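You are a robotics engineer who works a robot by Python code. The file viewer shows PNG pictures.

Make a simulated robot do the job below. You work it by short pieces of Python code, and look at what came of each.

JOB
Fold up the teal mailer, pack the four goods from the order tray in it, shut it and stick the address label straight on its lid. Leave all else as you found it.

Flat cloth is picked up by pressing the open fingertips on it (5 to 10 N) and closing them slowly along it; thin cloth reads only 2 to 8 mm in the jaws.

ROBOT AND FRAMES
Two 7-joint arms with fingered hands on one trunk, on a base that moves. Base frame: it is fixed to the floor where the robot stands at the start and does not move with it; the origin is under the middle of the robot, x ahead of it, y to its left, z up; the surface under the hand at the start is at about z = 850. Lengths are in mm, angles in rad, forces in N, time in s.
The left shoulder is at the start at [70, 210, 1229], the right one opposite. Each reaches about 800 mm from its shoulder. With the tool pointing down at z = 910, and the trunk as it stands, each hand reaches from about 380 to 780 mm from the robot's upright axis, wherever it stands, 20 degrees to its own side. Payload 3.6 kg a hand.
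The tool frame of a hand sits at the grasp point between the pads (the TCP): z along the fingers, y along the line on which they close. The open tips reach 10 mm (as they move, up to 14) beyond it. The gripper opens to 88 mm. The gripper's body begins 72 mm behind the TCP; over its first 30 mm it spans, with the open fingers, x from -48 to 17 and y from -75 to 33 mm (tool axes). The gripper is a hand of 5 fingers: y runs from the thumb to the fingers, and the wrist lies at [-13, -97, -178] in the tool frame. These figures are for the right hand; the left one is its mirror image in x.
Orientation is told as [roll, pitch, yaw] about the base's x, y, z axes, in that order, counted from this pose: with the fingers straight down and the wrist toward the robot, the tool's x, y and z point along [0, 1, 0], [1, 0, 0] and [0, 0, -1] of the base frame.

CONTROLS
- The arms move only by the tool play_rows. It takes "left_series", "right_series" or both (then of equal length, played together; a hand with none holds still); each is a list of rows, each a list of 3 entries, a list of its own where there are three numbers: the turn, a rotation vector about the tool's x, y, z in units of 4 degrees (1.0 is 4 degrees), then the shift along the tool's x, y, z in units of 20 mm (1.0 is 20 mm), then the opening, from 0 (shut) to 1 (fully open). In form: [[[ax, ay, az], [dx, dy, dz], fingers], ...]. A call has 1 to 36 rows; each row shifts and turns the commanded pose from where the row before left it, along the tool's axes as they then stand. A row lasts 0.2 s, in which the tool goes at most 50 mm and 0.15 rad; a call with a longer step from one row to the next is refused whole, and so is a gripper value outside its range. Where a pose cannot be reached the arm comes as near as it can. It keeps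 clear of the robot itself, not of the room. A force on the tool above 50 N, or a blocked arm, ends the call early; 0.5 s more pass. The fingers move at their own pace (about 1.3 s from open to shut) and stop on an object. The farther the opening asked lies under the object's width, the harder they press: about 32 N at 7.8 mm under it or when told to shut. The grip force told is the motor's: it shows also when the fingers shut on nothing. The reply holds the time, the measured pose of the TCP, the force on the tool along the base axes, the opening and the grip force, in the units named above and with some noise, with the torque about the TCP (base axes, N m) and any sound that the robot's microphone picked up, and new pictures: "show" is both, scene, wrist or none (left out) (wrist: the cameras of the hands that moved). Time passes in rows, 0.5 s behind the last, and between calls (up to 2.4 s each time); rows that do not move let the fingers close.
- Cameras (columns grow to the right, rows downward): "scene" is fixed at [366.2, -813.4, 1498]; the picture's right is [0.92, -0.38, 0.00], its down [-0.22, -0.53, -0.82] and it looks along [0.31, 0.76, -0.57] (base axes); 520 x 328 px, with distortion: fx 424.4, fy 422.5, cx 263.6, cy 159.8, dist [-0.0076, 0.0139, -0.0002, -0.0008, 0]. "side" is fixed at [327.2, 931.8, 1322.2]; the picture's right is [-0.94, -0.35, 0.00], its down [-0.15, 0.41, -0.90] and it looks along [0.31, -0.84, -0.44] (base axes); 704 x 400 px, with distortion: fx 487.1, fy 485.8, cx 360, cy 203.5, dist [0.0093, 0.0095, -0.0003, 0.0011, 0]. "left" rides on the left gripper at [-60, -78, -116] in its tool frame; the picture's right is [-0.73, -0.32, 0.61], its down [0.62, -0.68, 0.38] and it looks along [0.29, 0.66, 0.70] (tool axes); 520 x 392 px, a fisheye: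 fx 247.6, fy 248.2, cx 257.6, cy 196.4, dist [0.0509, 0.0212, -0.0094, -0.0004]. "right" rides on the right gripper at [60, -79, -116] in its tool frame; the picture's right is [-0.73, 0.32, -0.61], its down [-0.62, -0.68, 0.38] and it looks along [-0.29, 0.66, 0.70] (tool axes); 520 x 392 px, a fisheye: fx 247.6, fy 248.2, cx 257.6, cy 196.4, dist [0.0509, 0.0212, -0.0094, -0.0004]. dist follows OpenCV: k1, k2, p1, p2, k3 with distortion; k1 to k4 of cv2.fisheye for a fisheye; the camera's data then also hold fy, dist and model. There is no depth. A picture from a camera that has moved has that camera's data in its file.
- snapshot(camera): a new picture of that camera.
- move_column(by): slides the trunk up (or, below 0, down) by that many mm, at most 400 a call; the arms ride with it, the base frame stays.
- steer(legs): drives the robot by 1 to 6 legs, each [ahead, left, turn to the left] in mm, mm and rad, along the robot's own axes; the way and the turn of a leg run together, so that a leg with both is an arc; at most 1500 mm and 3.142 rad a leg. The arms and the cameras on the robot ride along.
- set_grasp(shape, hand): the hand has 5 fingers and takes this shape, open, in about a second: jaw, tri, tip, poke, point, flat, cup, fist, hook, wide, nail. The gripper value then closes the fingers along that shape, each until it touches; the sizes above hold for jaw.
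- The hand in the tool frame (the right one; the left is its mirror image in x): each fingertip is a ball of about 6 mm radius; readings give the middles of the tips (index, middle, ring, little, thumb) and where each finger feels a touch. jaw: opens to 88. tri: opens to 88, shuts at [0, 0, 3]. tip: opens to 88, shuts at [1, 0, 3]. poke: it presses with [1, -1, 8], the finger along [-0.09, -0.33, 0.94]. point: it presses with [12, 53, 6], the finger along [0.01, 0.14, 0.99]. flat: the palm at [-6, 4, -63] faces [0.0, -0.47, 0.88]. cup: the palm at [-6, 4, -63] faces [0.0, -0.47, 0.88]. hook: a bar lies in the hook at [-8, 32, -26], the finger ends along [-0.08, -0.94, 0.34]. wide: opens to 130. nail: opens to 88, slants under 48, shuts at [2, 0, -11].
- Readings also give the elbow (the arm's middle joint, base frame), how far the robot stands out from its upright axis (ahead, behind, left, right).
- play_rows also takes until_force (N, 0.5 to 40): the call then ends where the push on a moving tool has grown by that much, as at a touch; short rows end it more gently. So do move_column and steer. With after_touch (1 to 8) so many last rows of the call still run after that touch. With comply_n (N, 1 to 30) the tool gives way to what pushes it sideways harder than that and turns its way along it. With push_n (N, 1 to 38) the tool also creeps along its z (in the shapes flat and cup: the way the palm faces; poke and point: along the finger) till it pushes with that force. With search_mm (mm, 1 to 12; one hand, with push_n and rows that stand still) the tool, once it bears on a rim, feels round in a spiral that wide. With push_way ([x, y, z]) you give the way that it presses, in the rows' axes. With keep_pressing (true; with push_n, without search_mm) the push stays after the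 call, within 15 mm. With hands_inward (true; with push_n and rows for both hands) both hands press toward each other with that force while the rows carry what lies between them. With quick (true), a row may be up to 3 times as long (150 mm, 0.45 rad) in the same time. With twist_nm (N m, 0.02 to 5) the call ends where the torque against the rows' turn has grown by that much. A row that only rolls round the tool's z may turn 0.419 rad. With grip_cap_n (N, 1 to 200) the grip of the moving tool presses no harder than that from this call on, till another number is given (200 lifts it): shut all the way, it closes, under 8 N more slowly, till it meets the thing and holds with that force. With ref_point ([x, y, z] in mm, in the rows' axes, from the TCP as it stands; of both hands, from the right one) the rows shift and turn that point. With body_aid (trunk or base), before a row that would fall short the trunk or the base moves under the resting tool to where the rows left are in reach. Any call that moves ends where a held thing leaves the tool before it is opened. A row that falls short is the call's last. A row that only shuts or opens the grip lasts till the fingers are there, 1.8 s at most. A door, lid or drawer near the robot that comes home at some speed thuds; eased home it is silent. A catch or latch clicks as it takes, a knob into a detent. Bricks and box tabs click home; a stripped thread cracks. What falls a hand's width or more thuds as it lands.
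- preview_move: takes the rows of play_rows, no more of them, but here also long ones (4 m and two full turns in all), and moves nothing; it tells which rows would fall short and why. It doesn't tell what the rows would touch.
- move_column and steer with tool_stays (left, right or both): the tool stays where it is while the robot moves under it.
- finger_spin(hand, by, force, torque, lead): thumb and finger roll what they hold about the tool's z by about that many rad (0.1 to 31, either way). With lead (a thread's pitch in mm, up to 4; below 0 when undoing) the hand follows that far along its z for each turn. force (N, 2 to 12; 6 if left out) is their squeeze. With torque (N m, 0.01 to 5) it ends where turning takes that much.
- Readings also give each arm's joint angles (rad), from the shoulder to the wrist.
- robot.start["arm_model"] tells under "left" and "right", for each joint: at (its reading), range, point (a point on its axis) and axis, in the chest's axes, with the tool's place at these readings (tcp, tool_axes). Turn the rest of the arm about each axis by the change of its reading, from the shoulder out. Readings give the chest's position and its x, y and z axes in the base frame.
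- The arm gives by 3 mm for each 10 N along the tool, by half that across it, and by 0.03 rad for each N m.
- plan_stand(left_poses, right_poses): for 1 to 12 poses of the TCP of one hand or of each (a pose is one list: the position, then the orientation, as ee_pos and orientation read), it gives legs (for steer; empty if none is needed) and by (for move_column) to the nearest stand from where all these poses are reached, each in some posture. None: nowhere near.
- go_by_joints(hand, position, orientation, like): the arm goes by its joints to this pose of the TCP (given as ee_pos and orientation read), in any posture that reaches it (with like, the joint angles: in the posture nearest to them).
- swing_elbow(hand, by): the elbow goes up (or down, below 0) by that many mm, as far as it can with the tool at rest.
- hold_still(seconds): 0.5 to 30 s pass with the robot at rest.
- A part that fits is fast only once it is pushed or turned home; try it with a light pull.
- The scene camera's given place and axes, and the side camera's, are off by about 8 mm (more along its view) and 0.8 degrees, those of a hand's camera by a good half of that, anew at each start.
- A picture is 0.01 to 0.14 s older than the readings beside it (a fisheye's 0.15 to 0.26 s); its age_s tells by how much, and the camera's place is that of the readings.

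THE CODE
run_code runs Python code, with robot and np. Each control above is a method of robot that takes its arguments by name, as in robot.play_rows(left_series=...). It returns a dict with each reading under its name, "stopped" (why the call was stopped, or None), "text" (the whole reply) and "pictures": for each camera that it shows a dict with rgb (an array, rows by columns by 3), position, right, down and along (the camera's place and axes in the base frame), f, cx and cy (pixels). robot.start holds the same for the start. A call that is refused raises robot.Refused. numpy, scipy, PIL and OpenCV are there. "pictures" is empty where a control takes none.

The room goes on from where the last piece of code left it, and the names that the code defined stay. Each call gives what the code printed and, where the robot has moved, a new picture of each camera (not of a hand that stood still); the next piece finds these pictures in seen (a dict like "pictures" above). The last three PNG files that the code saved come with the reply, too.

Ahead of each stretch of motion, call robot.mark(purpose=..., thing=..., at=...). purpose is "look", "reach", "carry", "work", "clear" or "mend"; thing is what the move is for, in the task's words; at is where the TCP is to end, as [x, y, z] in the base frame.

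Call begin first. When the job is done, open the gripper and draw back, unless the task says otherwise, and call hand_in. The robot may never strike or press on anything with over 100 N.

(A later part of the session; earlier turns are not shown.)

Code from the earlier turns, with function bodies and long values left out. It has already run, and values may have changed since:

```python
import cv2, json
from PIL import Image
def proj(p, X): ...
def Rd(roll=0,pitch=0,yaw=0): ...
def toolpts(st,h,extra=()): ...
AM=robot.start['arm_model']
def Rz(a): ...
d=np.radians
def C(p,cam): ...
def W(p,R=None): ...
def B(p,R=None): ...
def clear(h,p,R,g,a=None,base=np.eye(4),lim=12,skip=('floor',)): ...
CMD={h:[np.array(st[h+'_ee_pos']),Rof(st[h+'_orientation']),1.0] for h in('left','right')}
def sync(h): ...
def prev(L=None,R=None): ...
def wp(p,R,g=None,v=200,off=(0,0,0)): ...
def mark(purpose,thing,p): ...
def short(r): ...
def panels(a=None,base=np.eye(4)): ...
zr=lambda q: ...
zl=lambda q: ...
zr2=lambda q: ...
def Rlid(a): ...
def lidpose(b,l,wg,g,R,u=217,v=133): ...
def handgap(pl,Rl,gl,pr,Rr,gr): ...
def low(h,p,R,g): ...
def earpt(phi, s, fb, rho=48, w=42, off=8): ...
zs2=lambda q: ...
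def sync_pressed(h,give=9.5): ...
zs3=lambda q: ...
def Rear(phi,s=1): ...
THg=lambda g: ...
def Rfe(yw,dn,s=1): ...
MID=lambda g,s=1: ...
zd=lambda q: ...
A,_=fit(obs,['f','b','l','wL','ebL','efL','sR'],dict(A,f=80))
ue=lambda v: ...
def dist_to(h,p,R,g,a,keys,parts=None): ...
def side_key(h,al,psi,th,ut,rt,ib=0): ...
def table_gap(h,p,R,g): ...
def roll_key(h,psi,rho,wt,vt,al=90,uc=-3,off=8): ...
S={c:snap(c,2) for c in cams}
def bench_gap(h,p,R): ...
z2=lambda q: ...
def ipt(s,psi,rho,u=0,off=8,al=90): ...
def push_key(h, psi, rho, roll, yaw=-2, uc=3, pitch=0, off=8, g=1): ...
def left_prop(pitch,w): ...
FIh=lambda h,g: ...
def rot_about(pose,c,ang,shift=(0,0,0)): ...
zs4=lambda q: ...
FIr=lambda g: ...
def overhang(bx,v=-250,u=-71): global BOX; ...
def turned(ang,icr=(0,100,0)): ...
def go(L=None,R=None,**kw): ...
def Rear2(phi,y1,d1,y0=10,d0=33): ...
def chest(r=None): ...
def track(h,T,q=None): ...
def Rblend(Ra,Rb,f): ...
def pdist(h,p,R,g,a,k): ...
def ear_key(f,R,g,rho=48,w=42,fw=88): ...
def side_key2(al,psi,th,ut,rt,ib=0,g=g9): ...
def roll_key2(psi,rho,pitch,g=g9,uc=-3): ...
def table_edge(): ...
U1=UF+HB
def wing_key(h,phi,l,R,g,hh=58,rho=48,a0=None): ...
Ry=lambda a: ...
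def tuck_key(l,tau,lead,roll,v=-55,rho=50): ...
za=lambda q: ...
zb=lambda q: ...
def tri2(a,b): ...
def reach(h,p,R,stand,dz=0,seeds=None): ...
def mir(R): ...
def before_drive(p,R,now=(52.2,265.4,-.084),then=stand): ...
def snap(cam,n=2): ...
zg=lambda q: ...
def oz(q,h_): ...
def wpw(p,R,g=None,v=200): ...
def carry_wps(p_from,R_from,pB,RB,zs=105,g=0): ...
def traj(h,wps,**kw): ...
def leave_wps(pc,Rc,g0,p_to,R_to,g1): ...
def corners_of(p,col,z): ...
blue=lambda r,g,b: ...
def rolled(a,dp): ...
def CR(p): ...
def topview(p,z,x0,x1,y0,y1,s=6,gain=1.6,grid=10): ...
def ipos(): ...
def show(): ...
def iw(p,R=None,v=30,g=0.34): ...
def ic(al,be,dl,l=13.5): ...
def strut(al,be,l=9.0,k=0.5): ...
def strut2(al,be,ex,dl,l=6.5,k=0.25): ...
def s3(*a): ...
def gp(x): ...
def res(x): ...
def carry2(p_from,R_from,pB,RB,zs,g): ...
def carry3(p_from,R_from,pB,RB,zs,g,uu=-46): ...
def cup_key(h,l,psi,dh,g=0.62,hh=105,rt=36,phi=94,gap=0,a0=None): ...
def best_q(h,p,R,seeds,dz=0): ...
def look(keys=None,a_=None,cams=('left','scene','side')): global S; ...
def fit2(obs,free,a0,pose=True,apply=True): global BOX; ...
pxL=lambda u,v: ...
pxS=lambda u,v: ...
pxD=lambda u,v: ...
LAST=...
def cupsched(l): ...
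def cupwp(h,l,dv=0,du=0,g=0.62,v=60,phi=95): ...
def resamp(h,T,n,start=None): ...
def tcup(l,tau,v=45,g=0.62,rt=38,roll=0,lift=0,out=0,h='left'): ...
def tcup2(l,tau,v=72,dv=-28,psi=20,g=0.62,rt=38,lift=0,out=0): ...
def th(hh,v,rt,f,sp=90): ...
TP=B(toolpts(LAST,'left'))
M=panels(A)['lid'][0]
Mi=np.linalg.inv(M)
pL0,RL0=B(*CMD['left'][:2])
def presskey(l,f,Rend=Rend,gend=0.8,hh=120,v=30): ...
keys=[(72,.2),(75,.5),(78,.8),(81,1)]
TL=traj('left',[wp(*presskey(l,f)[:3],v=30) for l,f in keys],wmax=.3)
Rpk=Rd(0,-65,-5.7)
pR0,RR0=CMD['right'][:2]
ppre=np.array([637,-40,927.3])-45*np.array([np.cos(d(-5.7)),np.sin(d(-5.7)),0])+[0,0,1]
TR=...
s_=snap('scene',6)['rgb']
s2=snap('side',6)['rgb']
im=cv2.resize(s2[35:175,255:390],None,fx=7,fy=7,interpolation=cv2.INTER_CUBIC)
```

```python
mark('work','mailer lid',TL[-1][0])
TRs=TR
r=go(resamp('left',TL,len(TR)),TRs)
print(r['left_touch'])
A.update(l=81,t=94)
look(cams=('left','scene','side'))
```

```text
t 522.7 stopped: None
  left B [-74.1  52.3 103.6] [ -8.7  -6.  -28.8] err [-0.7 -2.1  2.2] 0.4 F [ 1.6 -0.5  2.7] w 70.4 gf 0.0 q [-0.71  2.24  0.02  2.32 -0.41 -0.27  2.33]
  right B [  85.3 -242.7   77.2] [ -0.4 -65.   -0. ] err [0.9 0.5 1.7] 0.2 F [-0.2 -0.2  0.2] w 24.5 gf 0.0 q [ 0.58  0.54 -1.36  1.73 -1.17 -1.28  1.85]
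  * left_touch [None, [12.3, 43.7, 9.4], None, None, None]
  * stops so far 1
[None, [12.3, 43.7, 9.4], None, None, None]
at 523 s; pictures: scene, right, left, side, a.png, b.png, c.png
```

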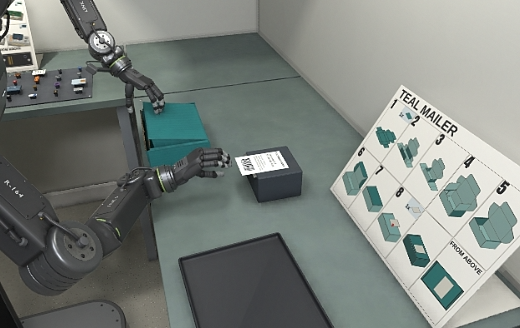

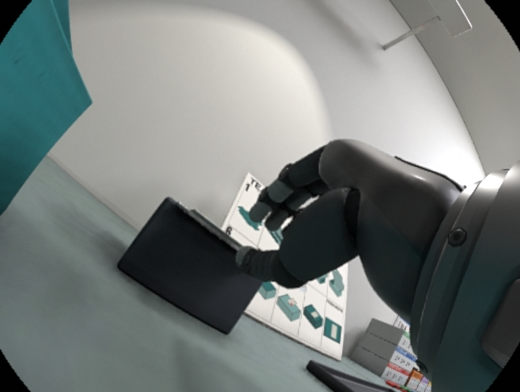

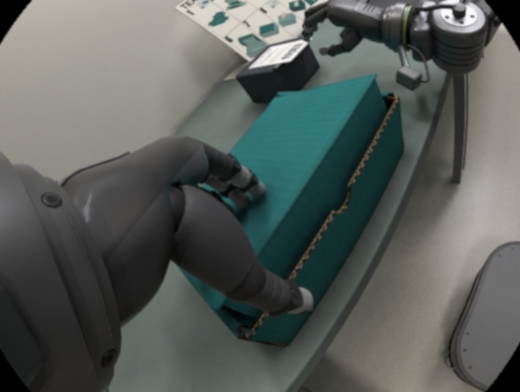

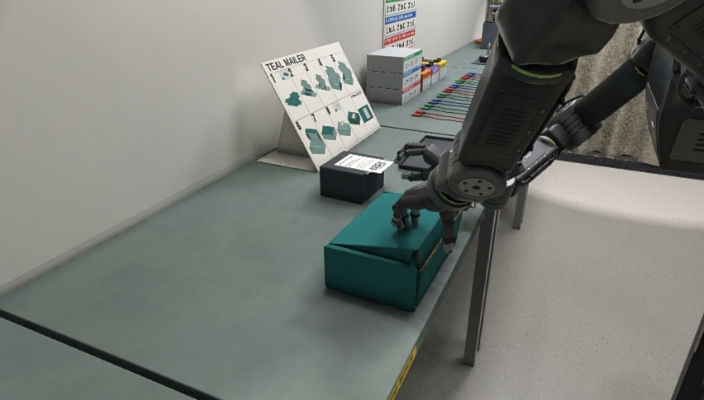

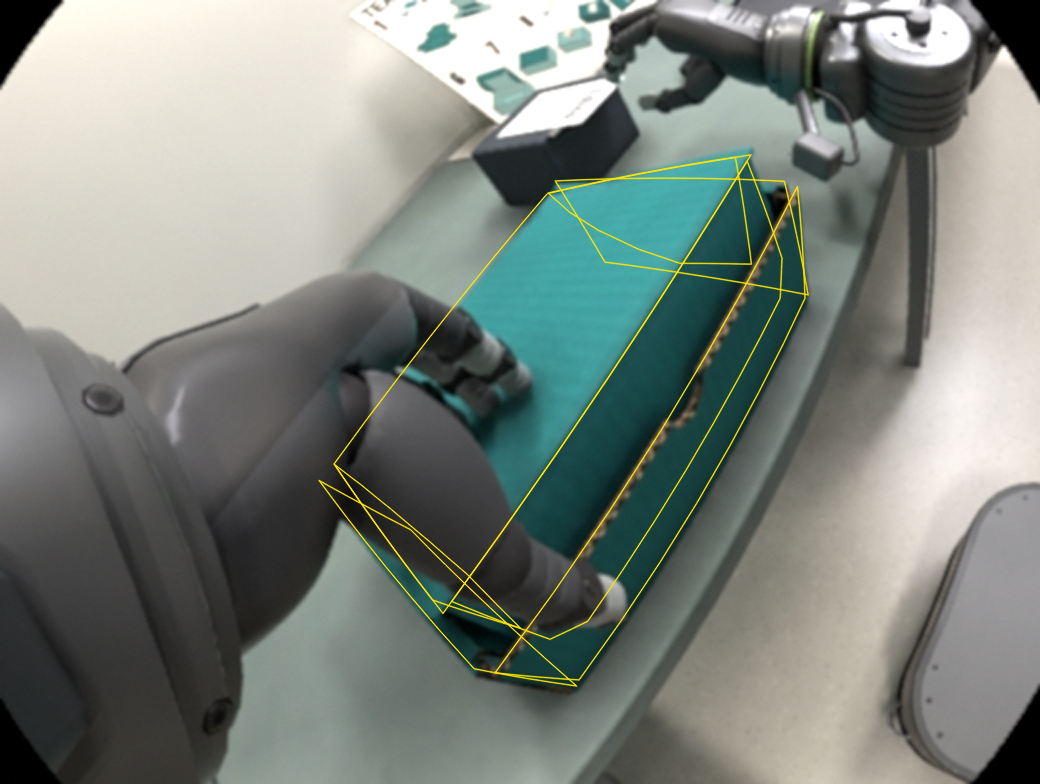

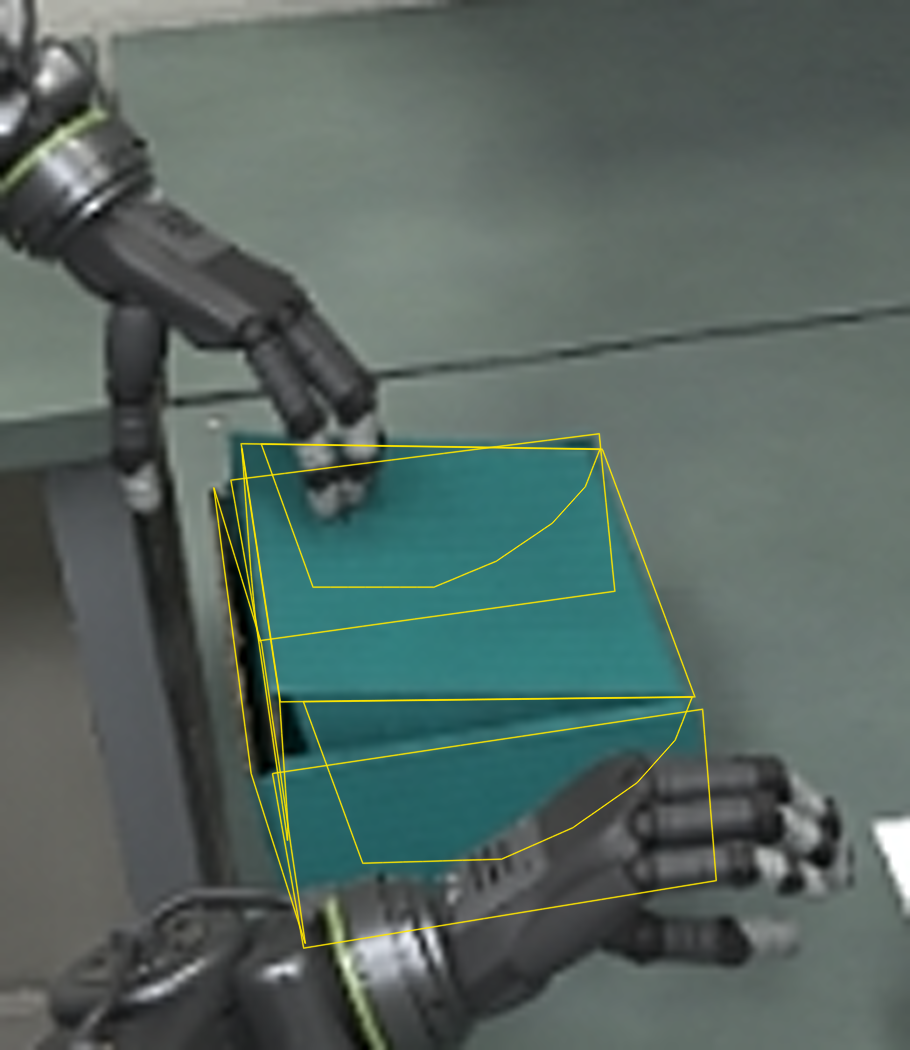

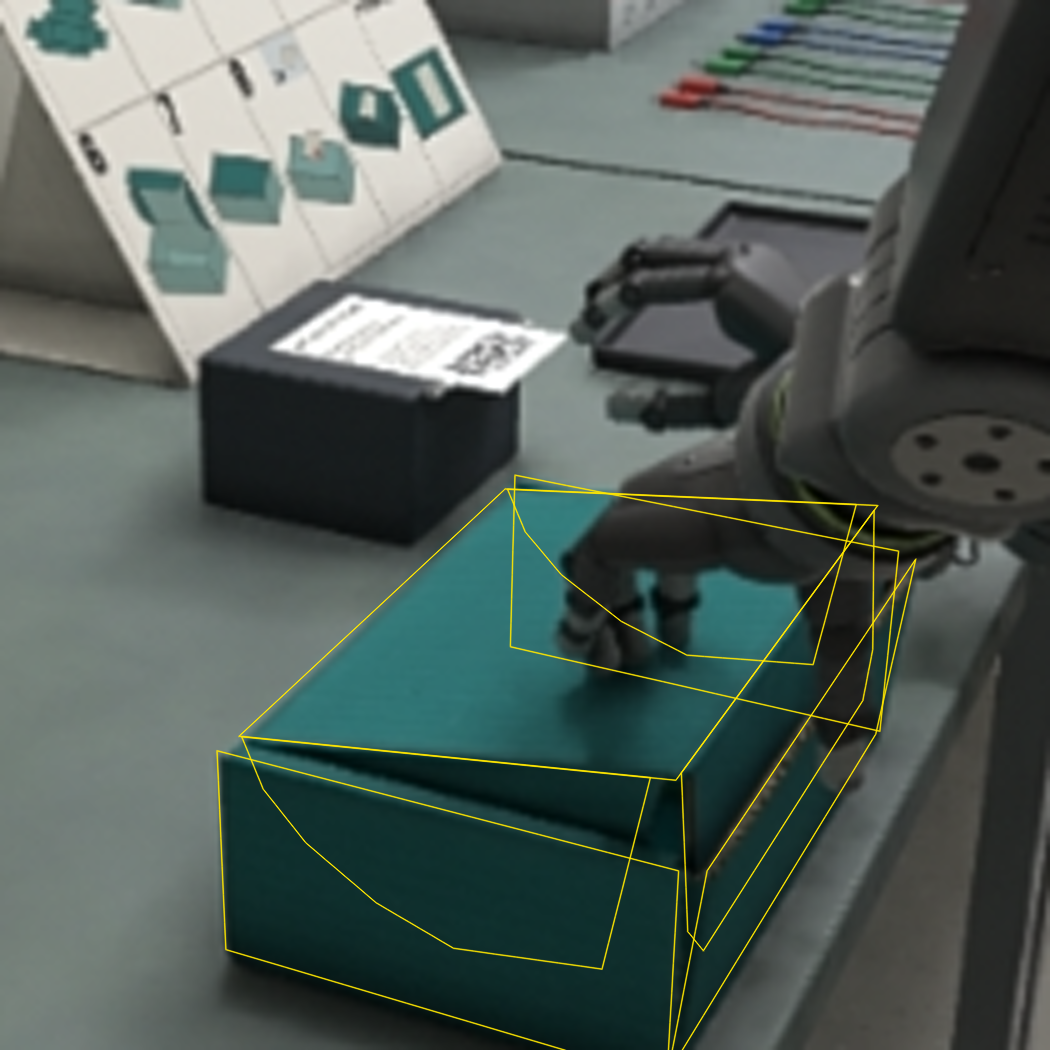

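```python
TL=traj('left',[wp(*presskey(l,1)[:3],v=20) for l in(84,87,90,92.5)],smooth=0)
mark('work','mailer lid',W(presskey(90,1)[0]))
r=go(TL,None,until_force=8)
print(short(r))
A.update(l=90,t=90)
look(cams=('left','scene','side'))
```

```text
t 524.5 stopped: None
  left B [-77.5  54.2  81.9] [ -8.7  -6.1 -28.8] err [-0.8 -0.2  3. ] 0.4 F [0.3 0.2 2.5] w 69.2 gf 0.0 q [-0.81  2.21  0.06  2.3  -0.43 -0.31  2.3 ]
  * left_touch [None, [13.9, 40.2, 9.5], None, None, None]
  * stops so far 1
time_s: 524.5 | left_ee_pos: [458.1, 275.4, 934.7] | left_orientation: [-0.152, -0.106, -0.594] | left_force: [0.3, 0.2, 2.5] | left_ft_torque: [-0.08, -0.07, 0.01] | left_grip_width: 69.2 | left_grasp_force: 0.0 | left_shape: jaw | left_touch: [-, [13.9, 40.2, 9.5], -, -, -] | left_joint angles: [-0.815, 2.213, 0.061, 2.299, -0.431, -0.309, 2.304] | left_elbow: [299.9, 523.3, 1332.7] | right_ee_pos: [593.1, -34.6, 929.6] | right_orientation: [-0.011, -1.134, -0.089] | right_force: [0.7, 0.4, -0.8] | right_ft_torque: [0.0, 0.01, 0.0] | right_grip_width: 27.8 | right_grasp_force: 0.1 | right_shape: jaw | right_joint angles: [0.576, 0.539, -1.361, 1.726, -1.169, -1.281, 1.841] | right_elbow: [248.7, -274.5, 996.5] | left joints allow a turn about the tool's z of: [2.618, -2.094] | trunk travel left (down, up): [-762.0, 178.0] | robot x, y, heading: [45.6, 83.6, -0.056] | stands out: [574.0, 267.0, 535.0, 411.0] | chest position: [48.8, 83.4, 1227.3] | chest axes: [[0.9982, -0.0593, -0.002], [0.0593, 0.9982, -0.0007], [0.002, 0.0006, 1.0]] | stops so far: 1
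at 525 s; pictures: scene, right, left, side, a.png, b.png, c.png
```

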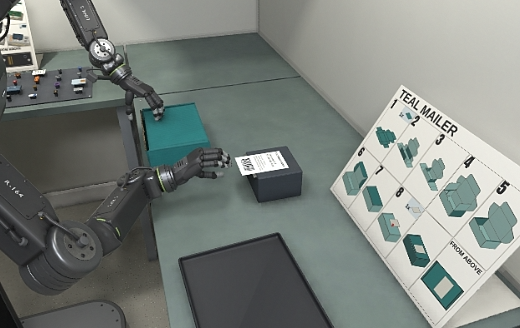

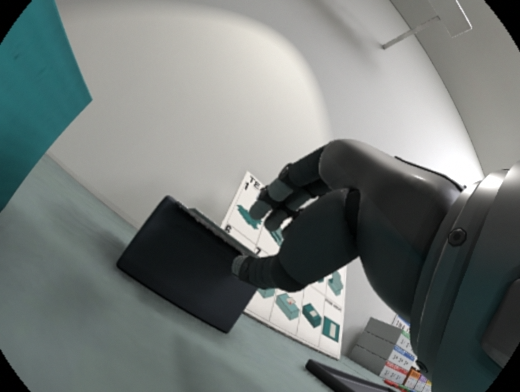

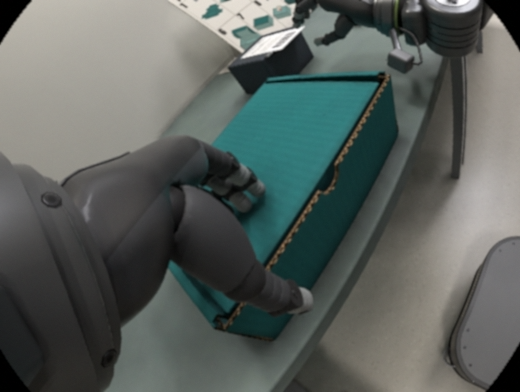

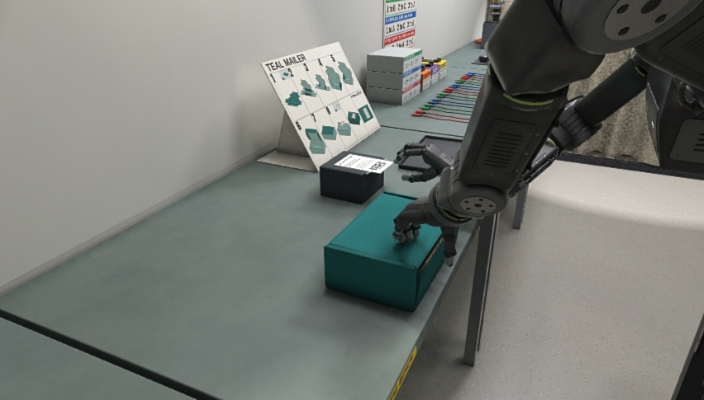

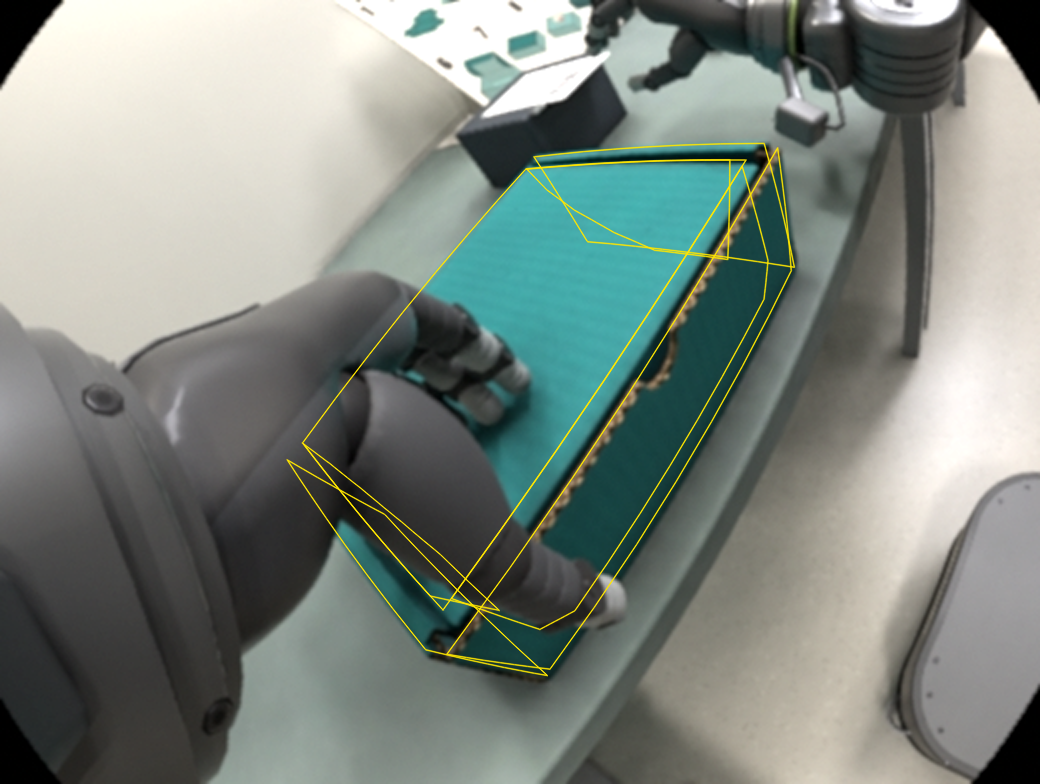

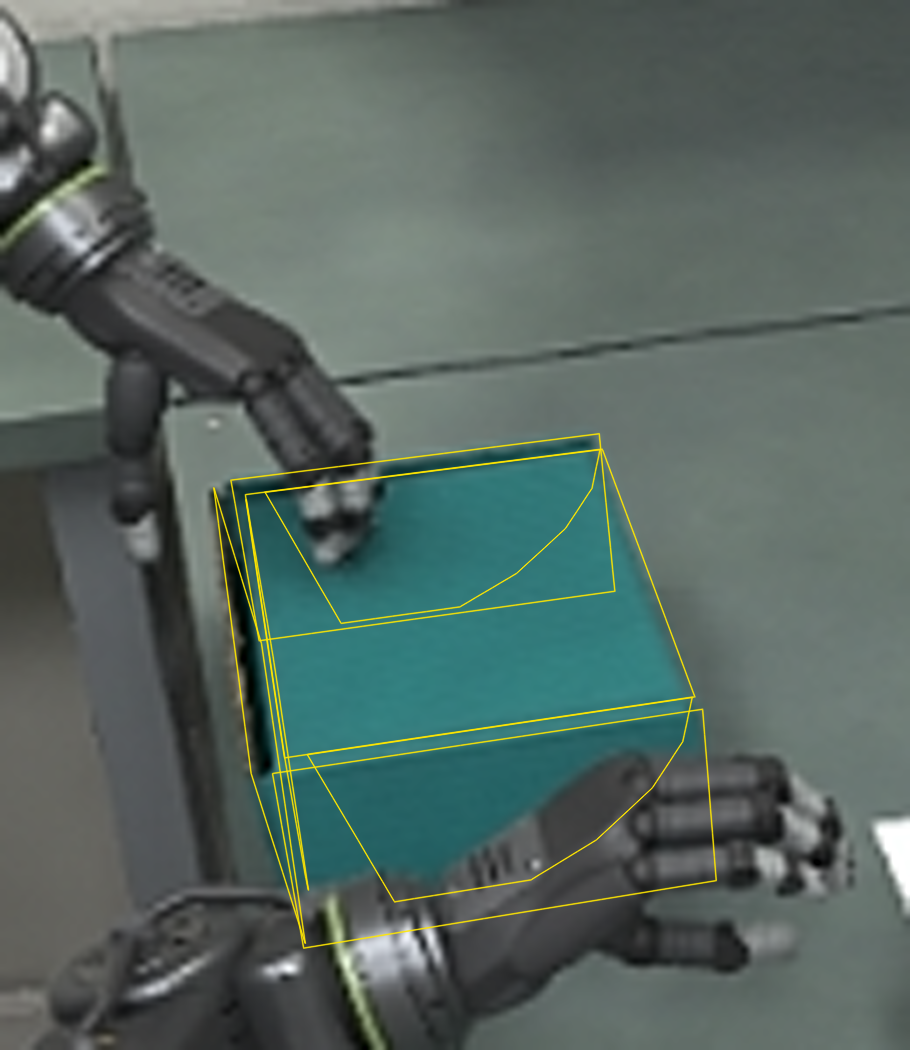

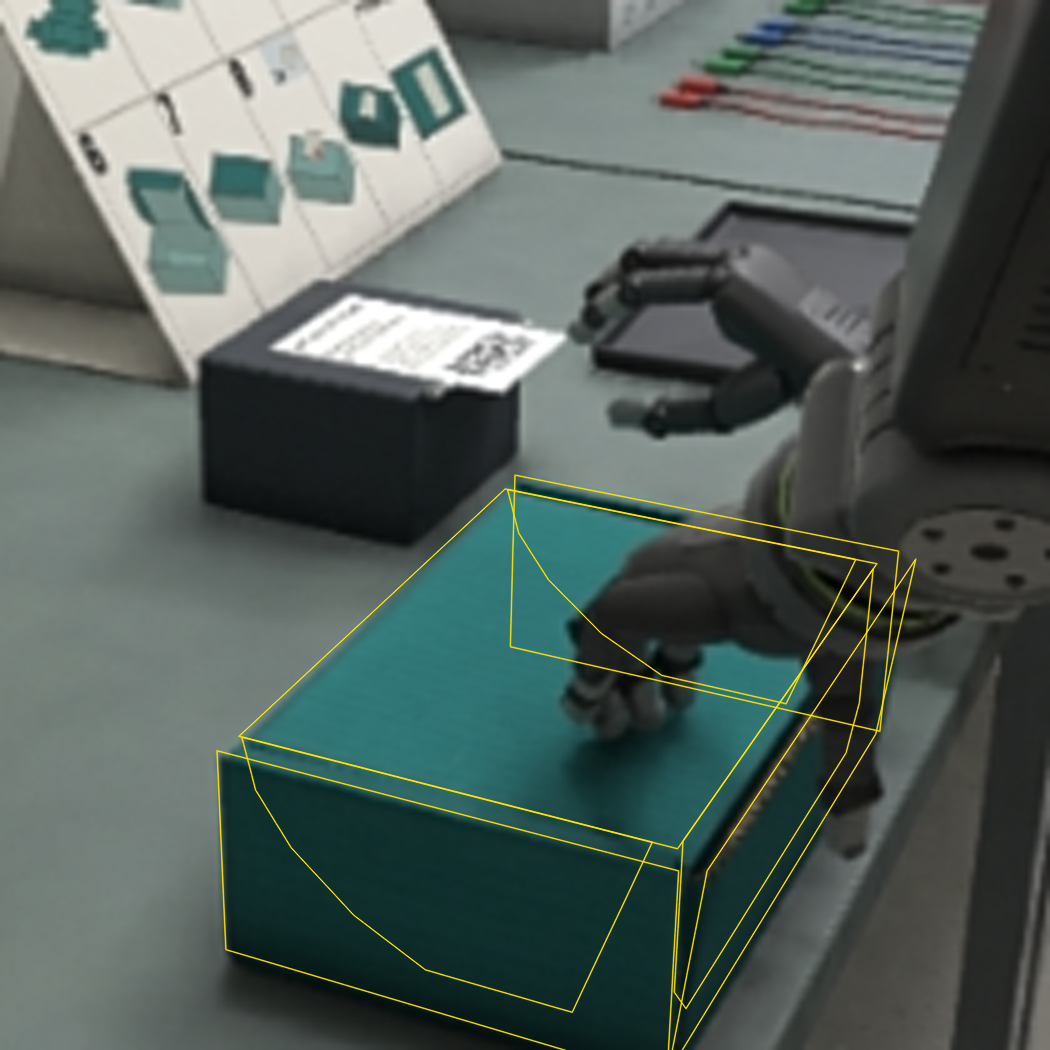

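```python
p0_,R0_=B(*CMD['left'][:2])
TL=traj('left',[wp(p0_+[0,0,-8],R0_,None,10)],smooth=0)
mark('work','mailer lid',TL[-1][0])
r=go(TL,None,until_force=5)
print(short(r)[:600])
look(cams=('left','scene','side'))
```

```text
t 525.7 stopped: stopped in row 3 (left hand): the force on the tool changed by as much as was asked; the commanded pose now lies on the row's line, as far along as the tool got
  left B [-76.6  53.9  80.5] [ -8.6  -6.4 -28.7] err [ 0.1 -0.5  9.6] 0.7 F [-1.5  0.4  2.3] w 70.2 gf 0.0 q [-0.82  2.21  0.07  2.3  -0.43 -0.32  2.3 ]
  * left_touch [None, [12.7, 41.4, 9.6], None, None, None]
  * stops so far 1
  * stopped in row 3 (left hand) the force on the tool changed by as much as was asked; the commanded pose now lies on the row's line, as far along as the tool got
time_s: 525.7 | left_ee_pos: [459.0, 275.0, 933.3] | left_orientation: [-0.15, -0.112, -0.593] | left_force: [-1.5, 0.5, 2.3] | left_ft_torque: [-0.04, -0.15, 0.02] | left_grip_width: 70.2 | left_grasp_force: 0.0 | left_shape: jaw | left_touch: [-, [12.7, 41.4, 9.6], -, -, -] | left_joint angles: [-0.82, 2.206, 0.065, 2.3, -0.431, -0.316, 2.297] | left_elbow: [295.9, 527.1, 1332.6] | right_ee_pos: [593.2, -34.6, 929.7] | right_orientation: [-0.011, -1.134, -0.089] | right_force: [-0.8, 0.8, 0.6] | right_ft_torque: [-0.04, -0.04, 0.03] | right_grip_width: 27.8 | right_grasp_force: 0.0 | right_s
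at 526 s; pictures: scene, side, a.png, b.png, c.png
```

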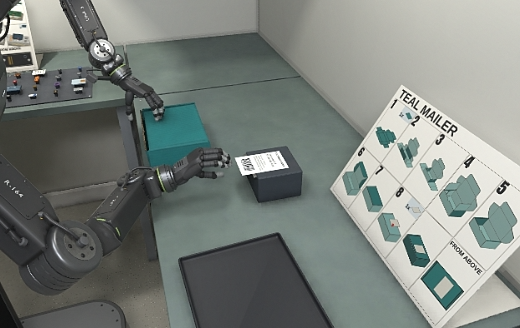

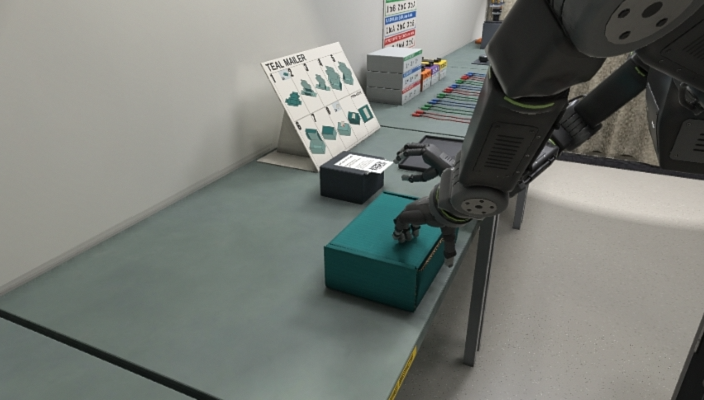

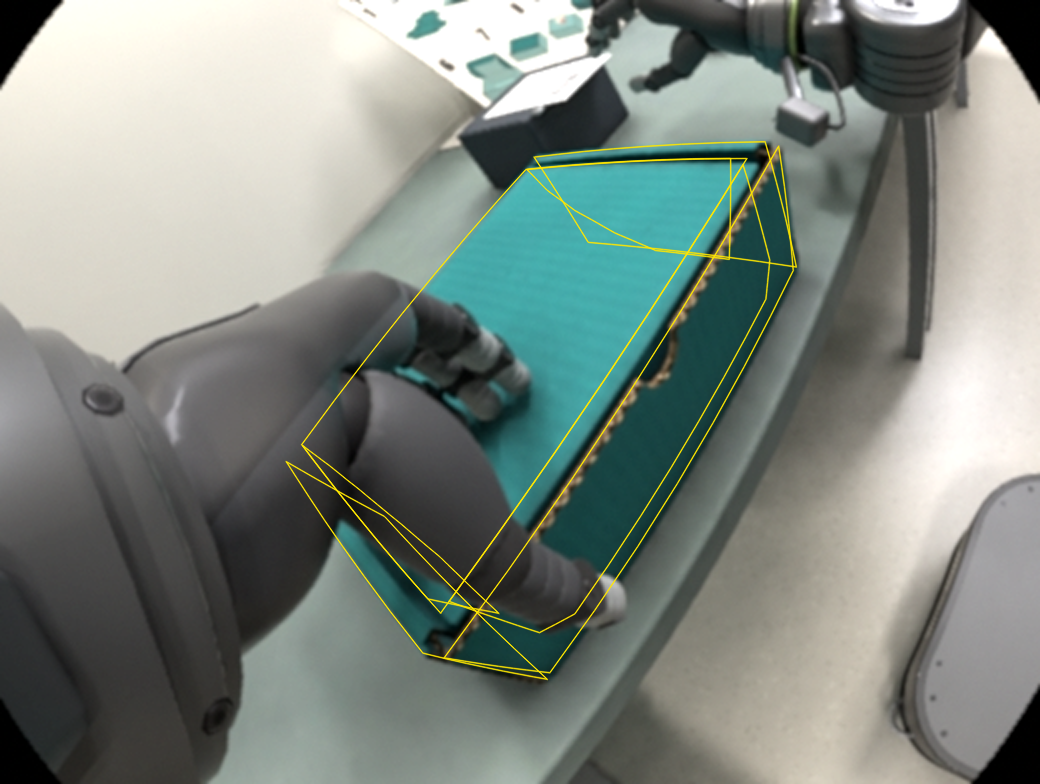

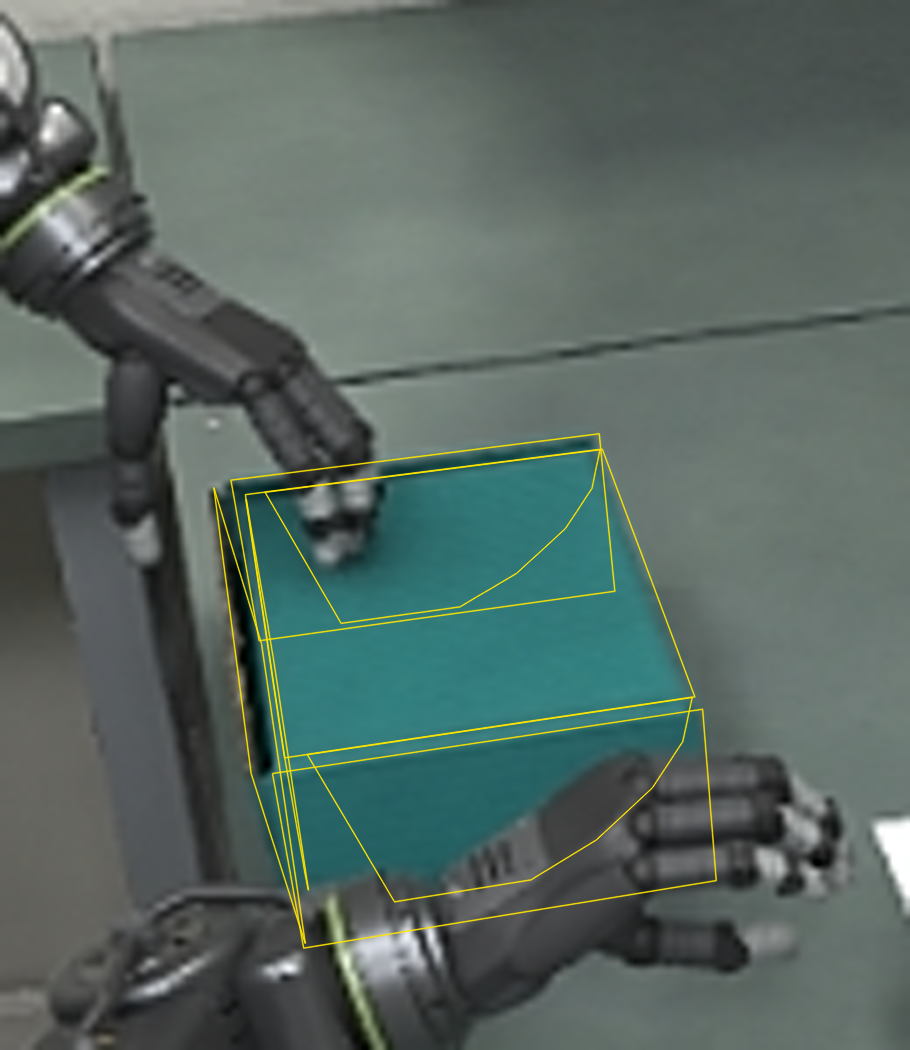

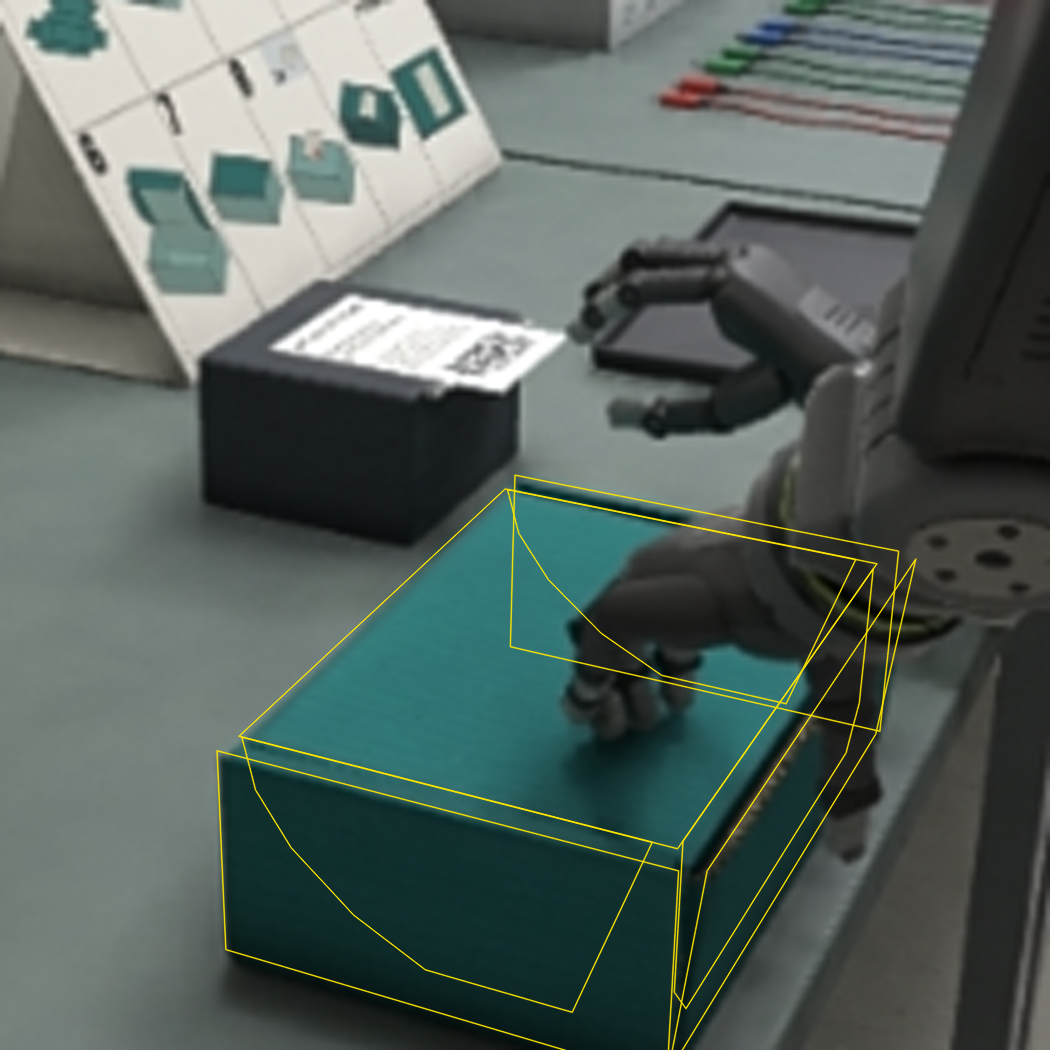

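```python
sync('left')
p0_,R0_=B(*CMD['left'][:2])
TL=traj('left',[wp(p0_+[1,0,8],R0_,None,20),wp(p0_+[6,6,40],R0_,0.7,70)])
mark('clear','mailer lid',TL[-1][0])
r=go(TL,None)
print(short(r)[:500])
look(cams=('left','scene','side'))
```

```text
t 527.5 stopped: None
  left B [-70.9  59.9 119. ] [ -8.7  -6.2 -28.8] err [-0.3 -0.1 -1.5] 0.2 F [ 0.3  0.3 -0.2] w 61.2 gf 0.1 q [-0.62  2.23 -0.02  2.33 -0.36 -0.21  2.31]
  * stops so far 1
time_s: 527.5 | left_ee_pos: [465.2, 280.4, 971.8] | left_orientation: [-0.151, -0.108, -0.594] | left_force: [0.3, 0.3, -0.2] | left_ft_torque: [0.01, 0.02, -0.05] | left_grip_width: 61.2 | left_grasp_force: 0.1 | left_shape: jaw | left_joint angles: [-0.623, 2.234, -0.016, 2.325, -0.363, -0.211, 2.306] | left_elbow: [276.1, 521.3, 1365.7] | right_ee_pos: [593.3, -34.7, 929.5] | right_orientation: [-0.011, -1.134, -0.089] | right_force: [0.2, 0.1, 0.3] | right_ft_torque: [-0.03, 0.0, 0.02] | ri
at 527 s; pictures: scene, left, side, a.png, b.png, c.png
```

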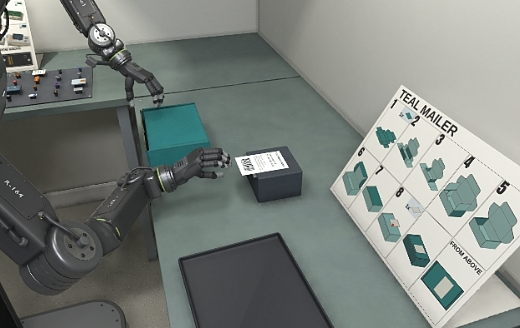

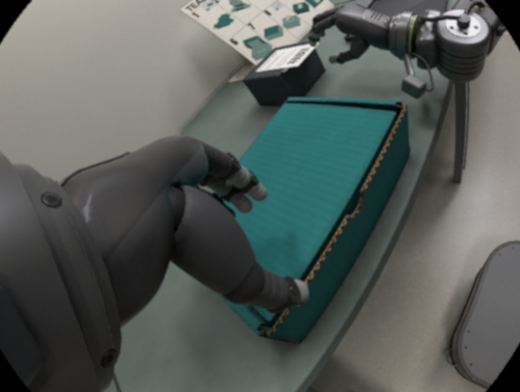

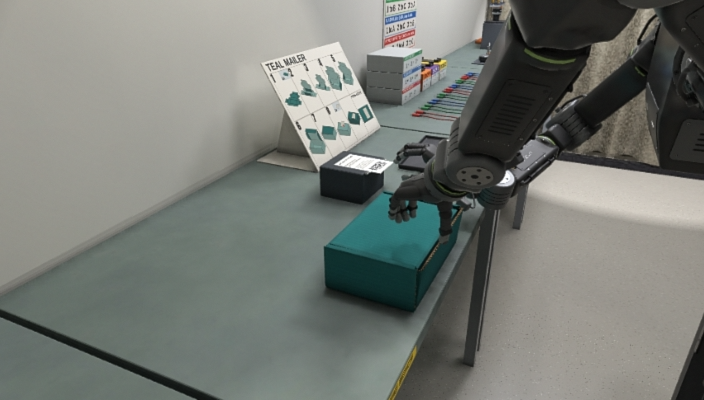

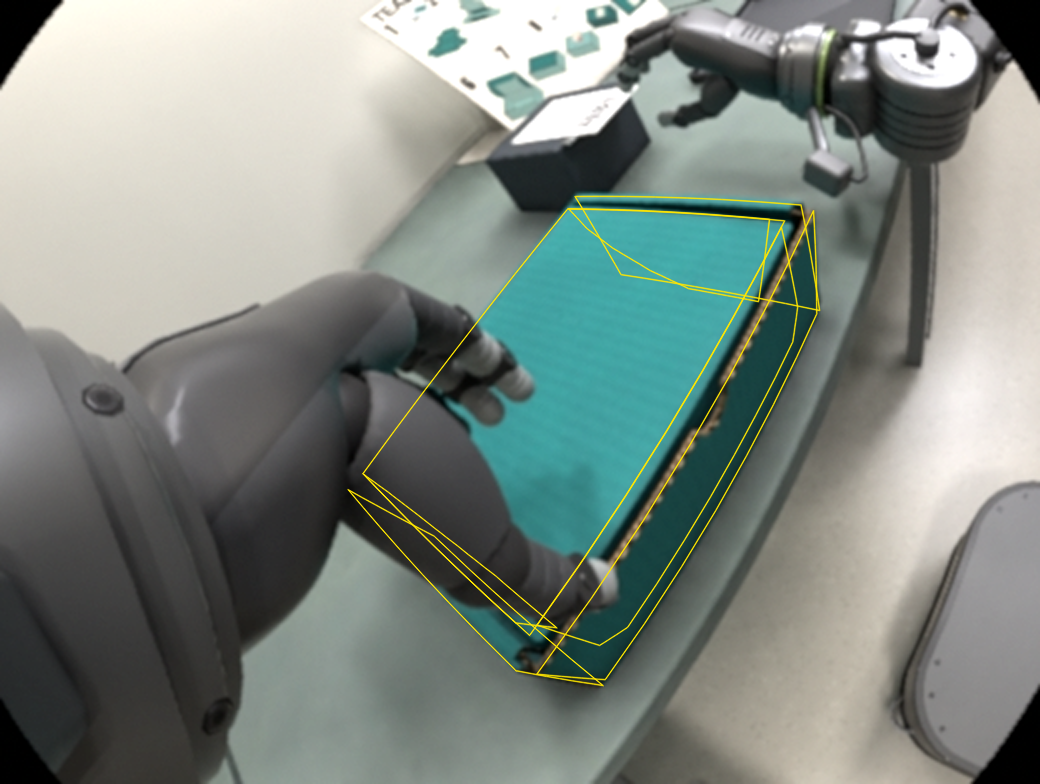

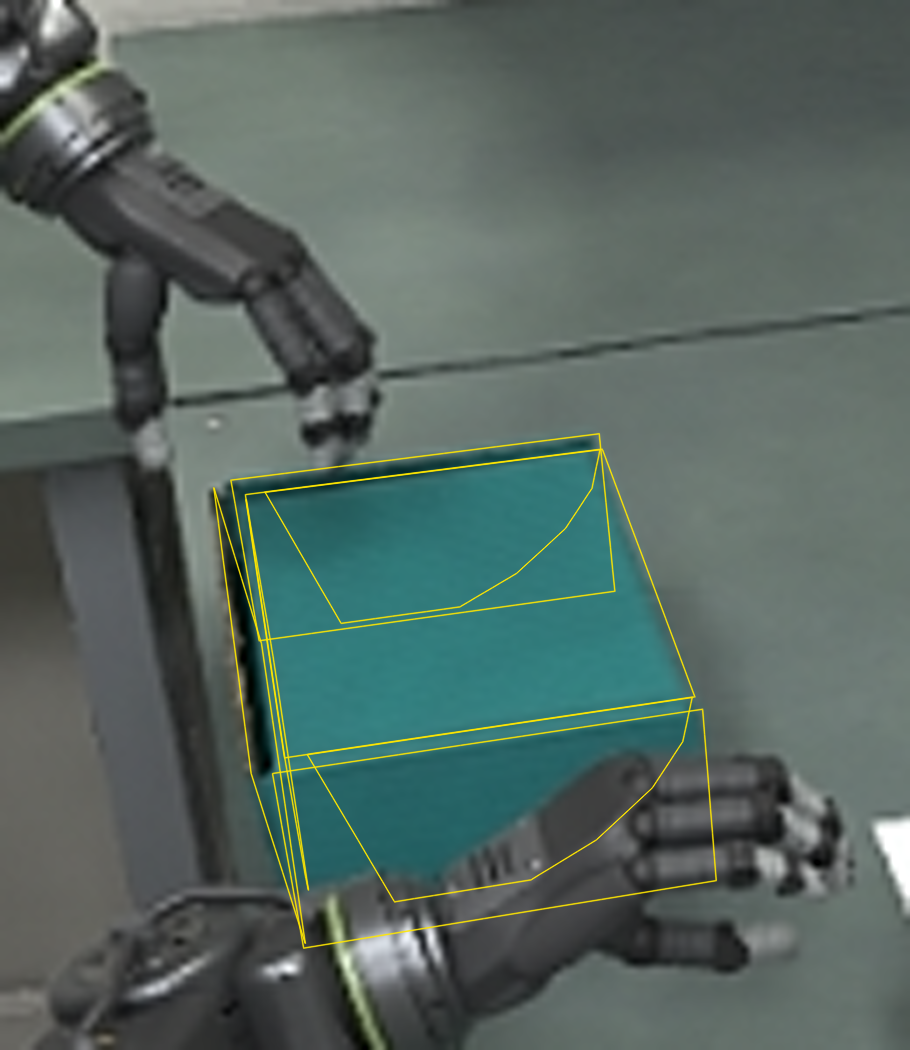

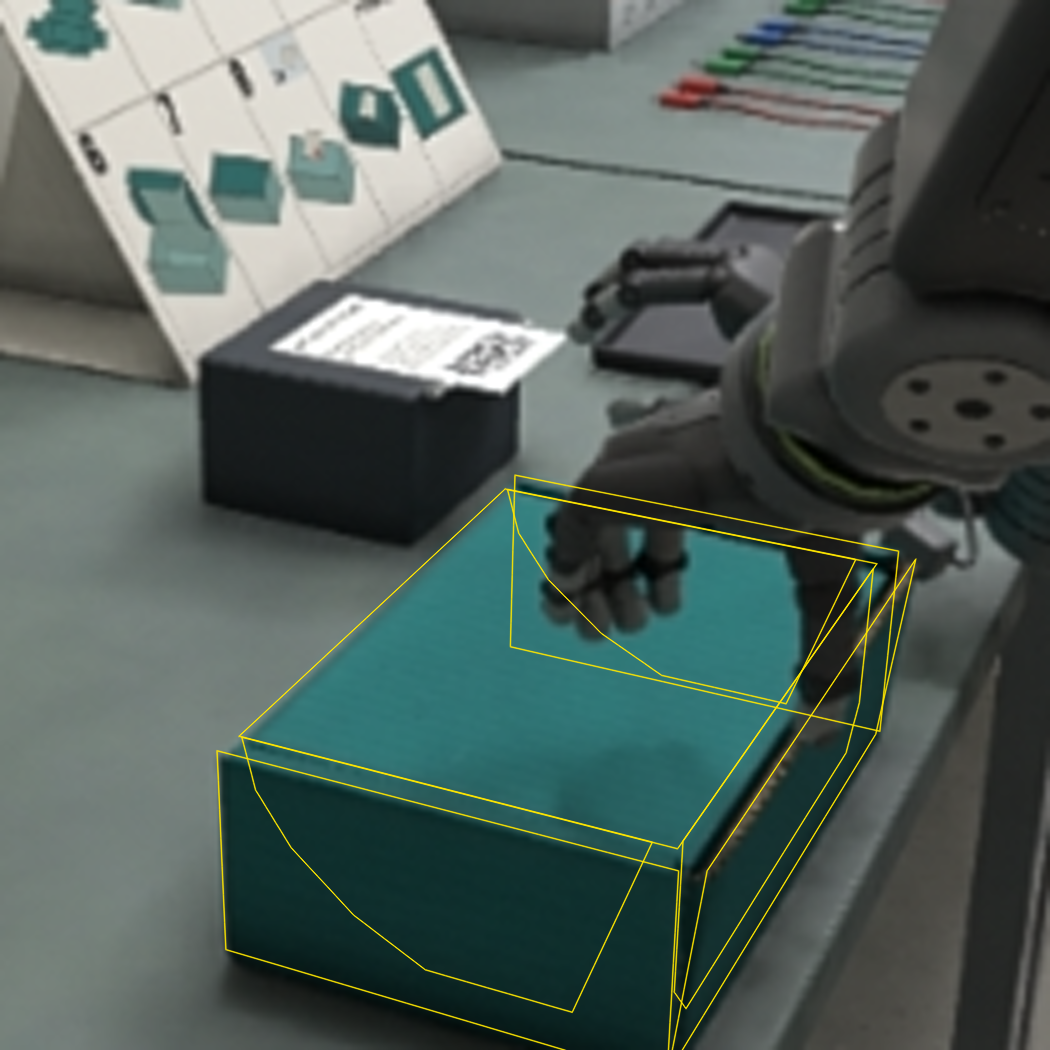

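```python
LAB=np.array([[631,-1,926],[624,-78,926],[739,-90,926],[746,-12,926.]])
def zoomv(cam,pts,half,k,gain=1.,poly=True,extra=None,n=4,new=True):
    if new: S[cam]=snap(cam,n)
    p=CR(S[cam]) if cam=='right' else C(S[cam],cam)
    q=proj(p,pts);c=q.mean(0).round().astype(int);x0,y0=max(0,c[0]-half[0]),max(0,c[1]-half[1])
    im=p['rgb'][y0:y0+2*half[1],x0:x0+2*half[0]];im=np.clip(cv2.resize(im,None,fx=k,fy=k,interpolation=cv2.INTER_CUBIC)*float(gain),0,255).astype(np.uint8).copy()
    f=lambda u:((u-[x0,y0]+.5)*k-.5).round().astype(np.int32)
    if poly:
        ee=np.vstack([np.linspace(pts[i],pts[(i+1)%len(pts)],8) for i in range(len(pts))]);cv2.polylines(im,[f(proj(p,ee))],True,(255,0,0),1)
    if extra is not None:
        for u in f(proj(p,extra)): cv2.circle(im,tuple(int(x) for x in u),3,(255,255,0),1)
    print(cam,'origin',x0,y0,'k',k)
    return im
tp=toolpts(LAST,'right')
Image.fromarray(zoomv('right',LAB,(70,55),8,2.,extra=tp)).save('a.png')
Image.fromarray(np.vstack([zoomv('scene',LAB,(55,30),9,.9,extra=tp),zoomv('side',LAB,(55,25),9,.9,extra=tp)])).save('b.png')
Image.fromarray(zoomv('left',LAB,(60,45),9,.9,extra=tp)).save('c.png')
print(tp.round(1))
```

```text
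right origin 149 176 k 8
scene origin 206 133 k 9
side origin 309 138 k 9
left origin 227 13 k 9
[[605.2 -30.7 945.9]
 [604.8 -44.9 946.6]
 [599.  -58.3 947.6]
 [590.7 -70.8 955. ]
 [587.  -34.4 910.6]]
at 527 s; pictures: a.png, b.png, c.png
```

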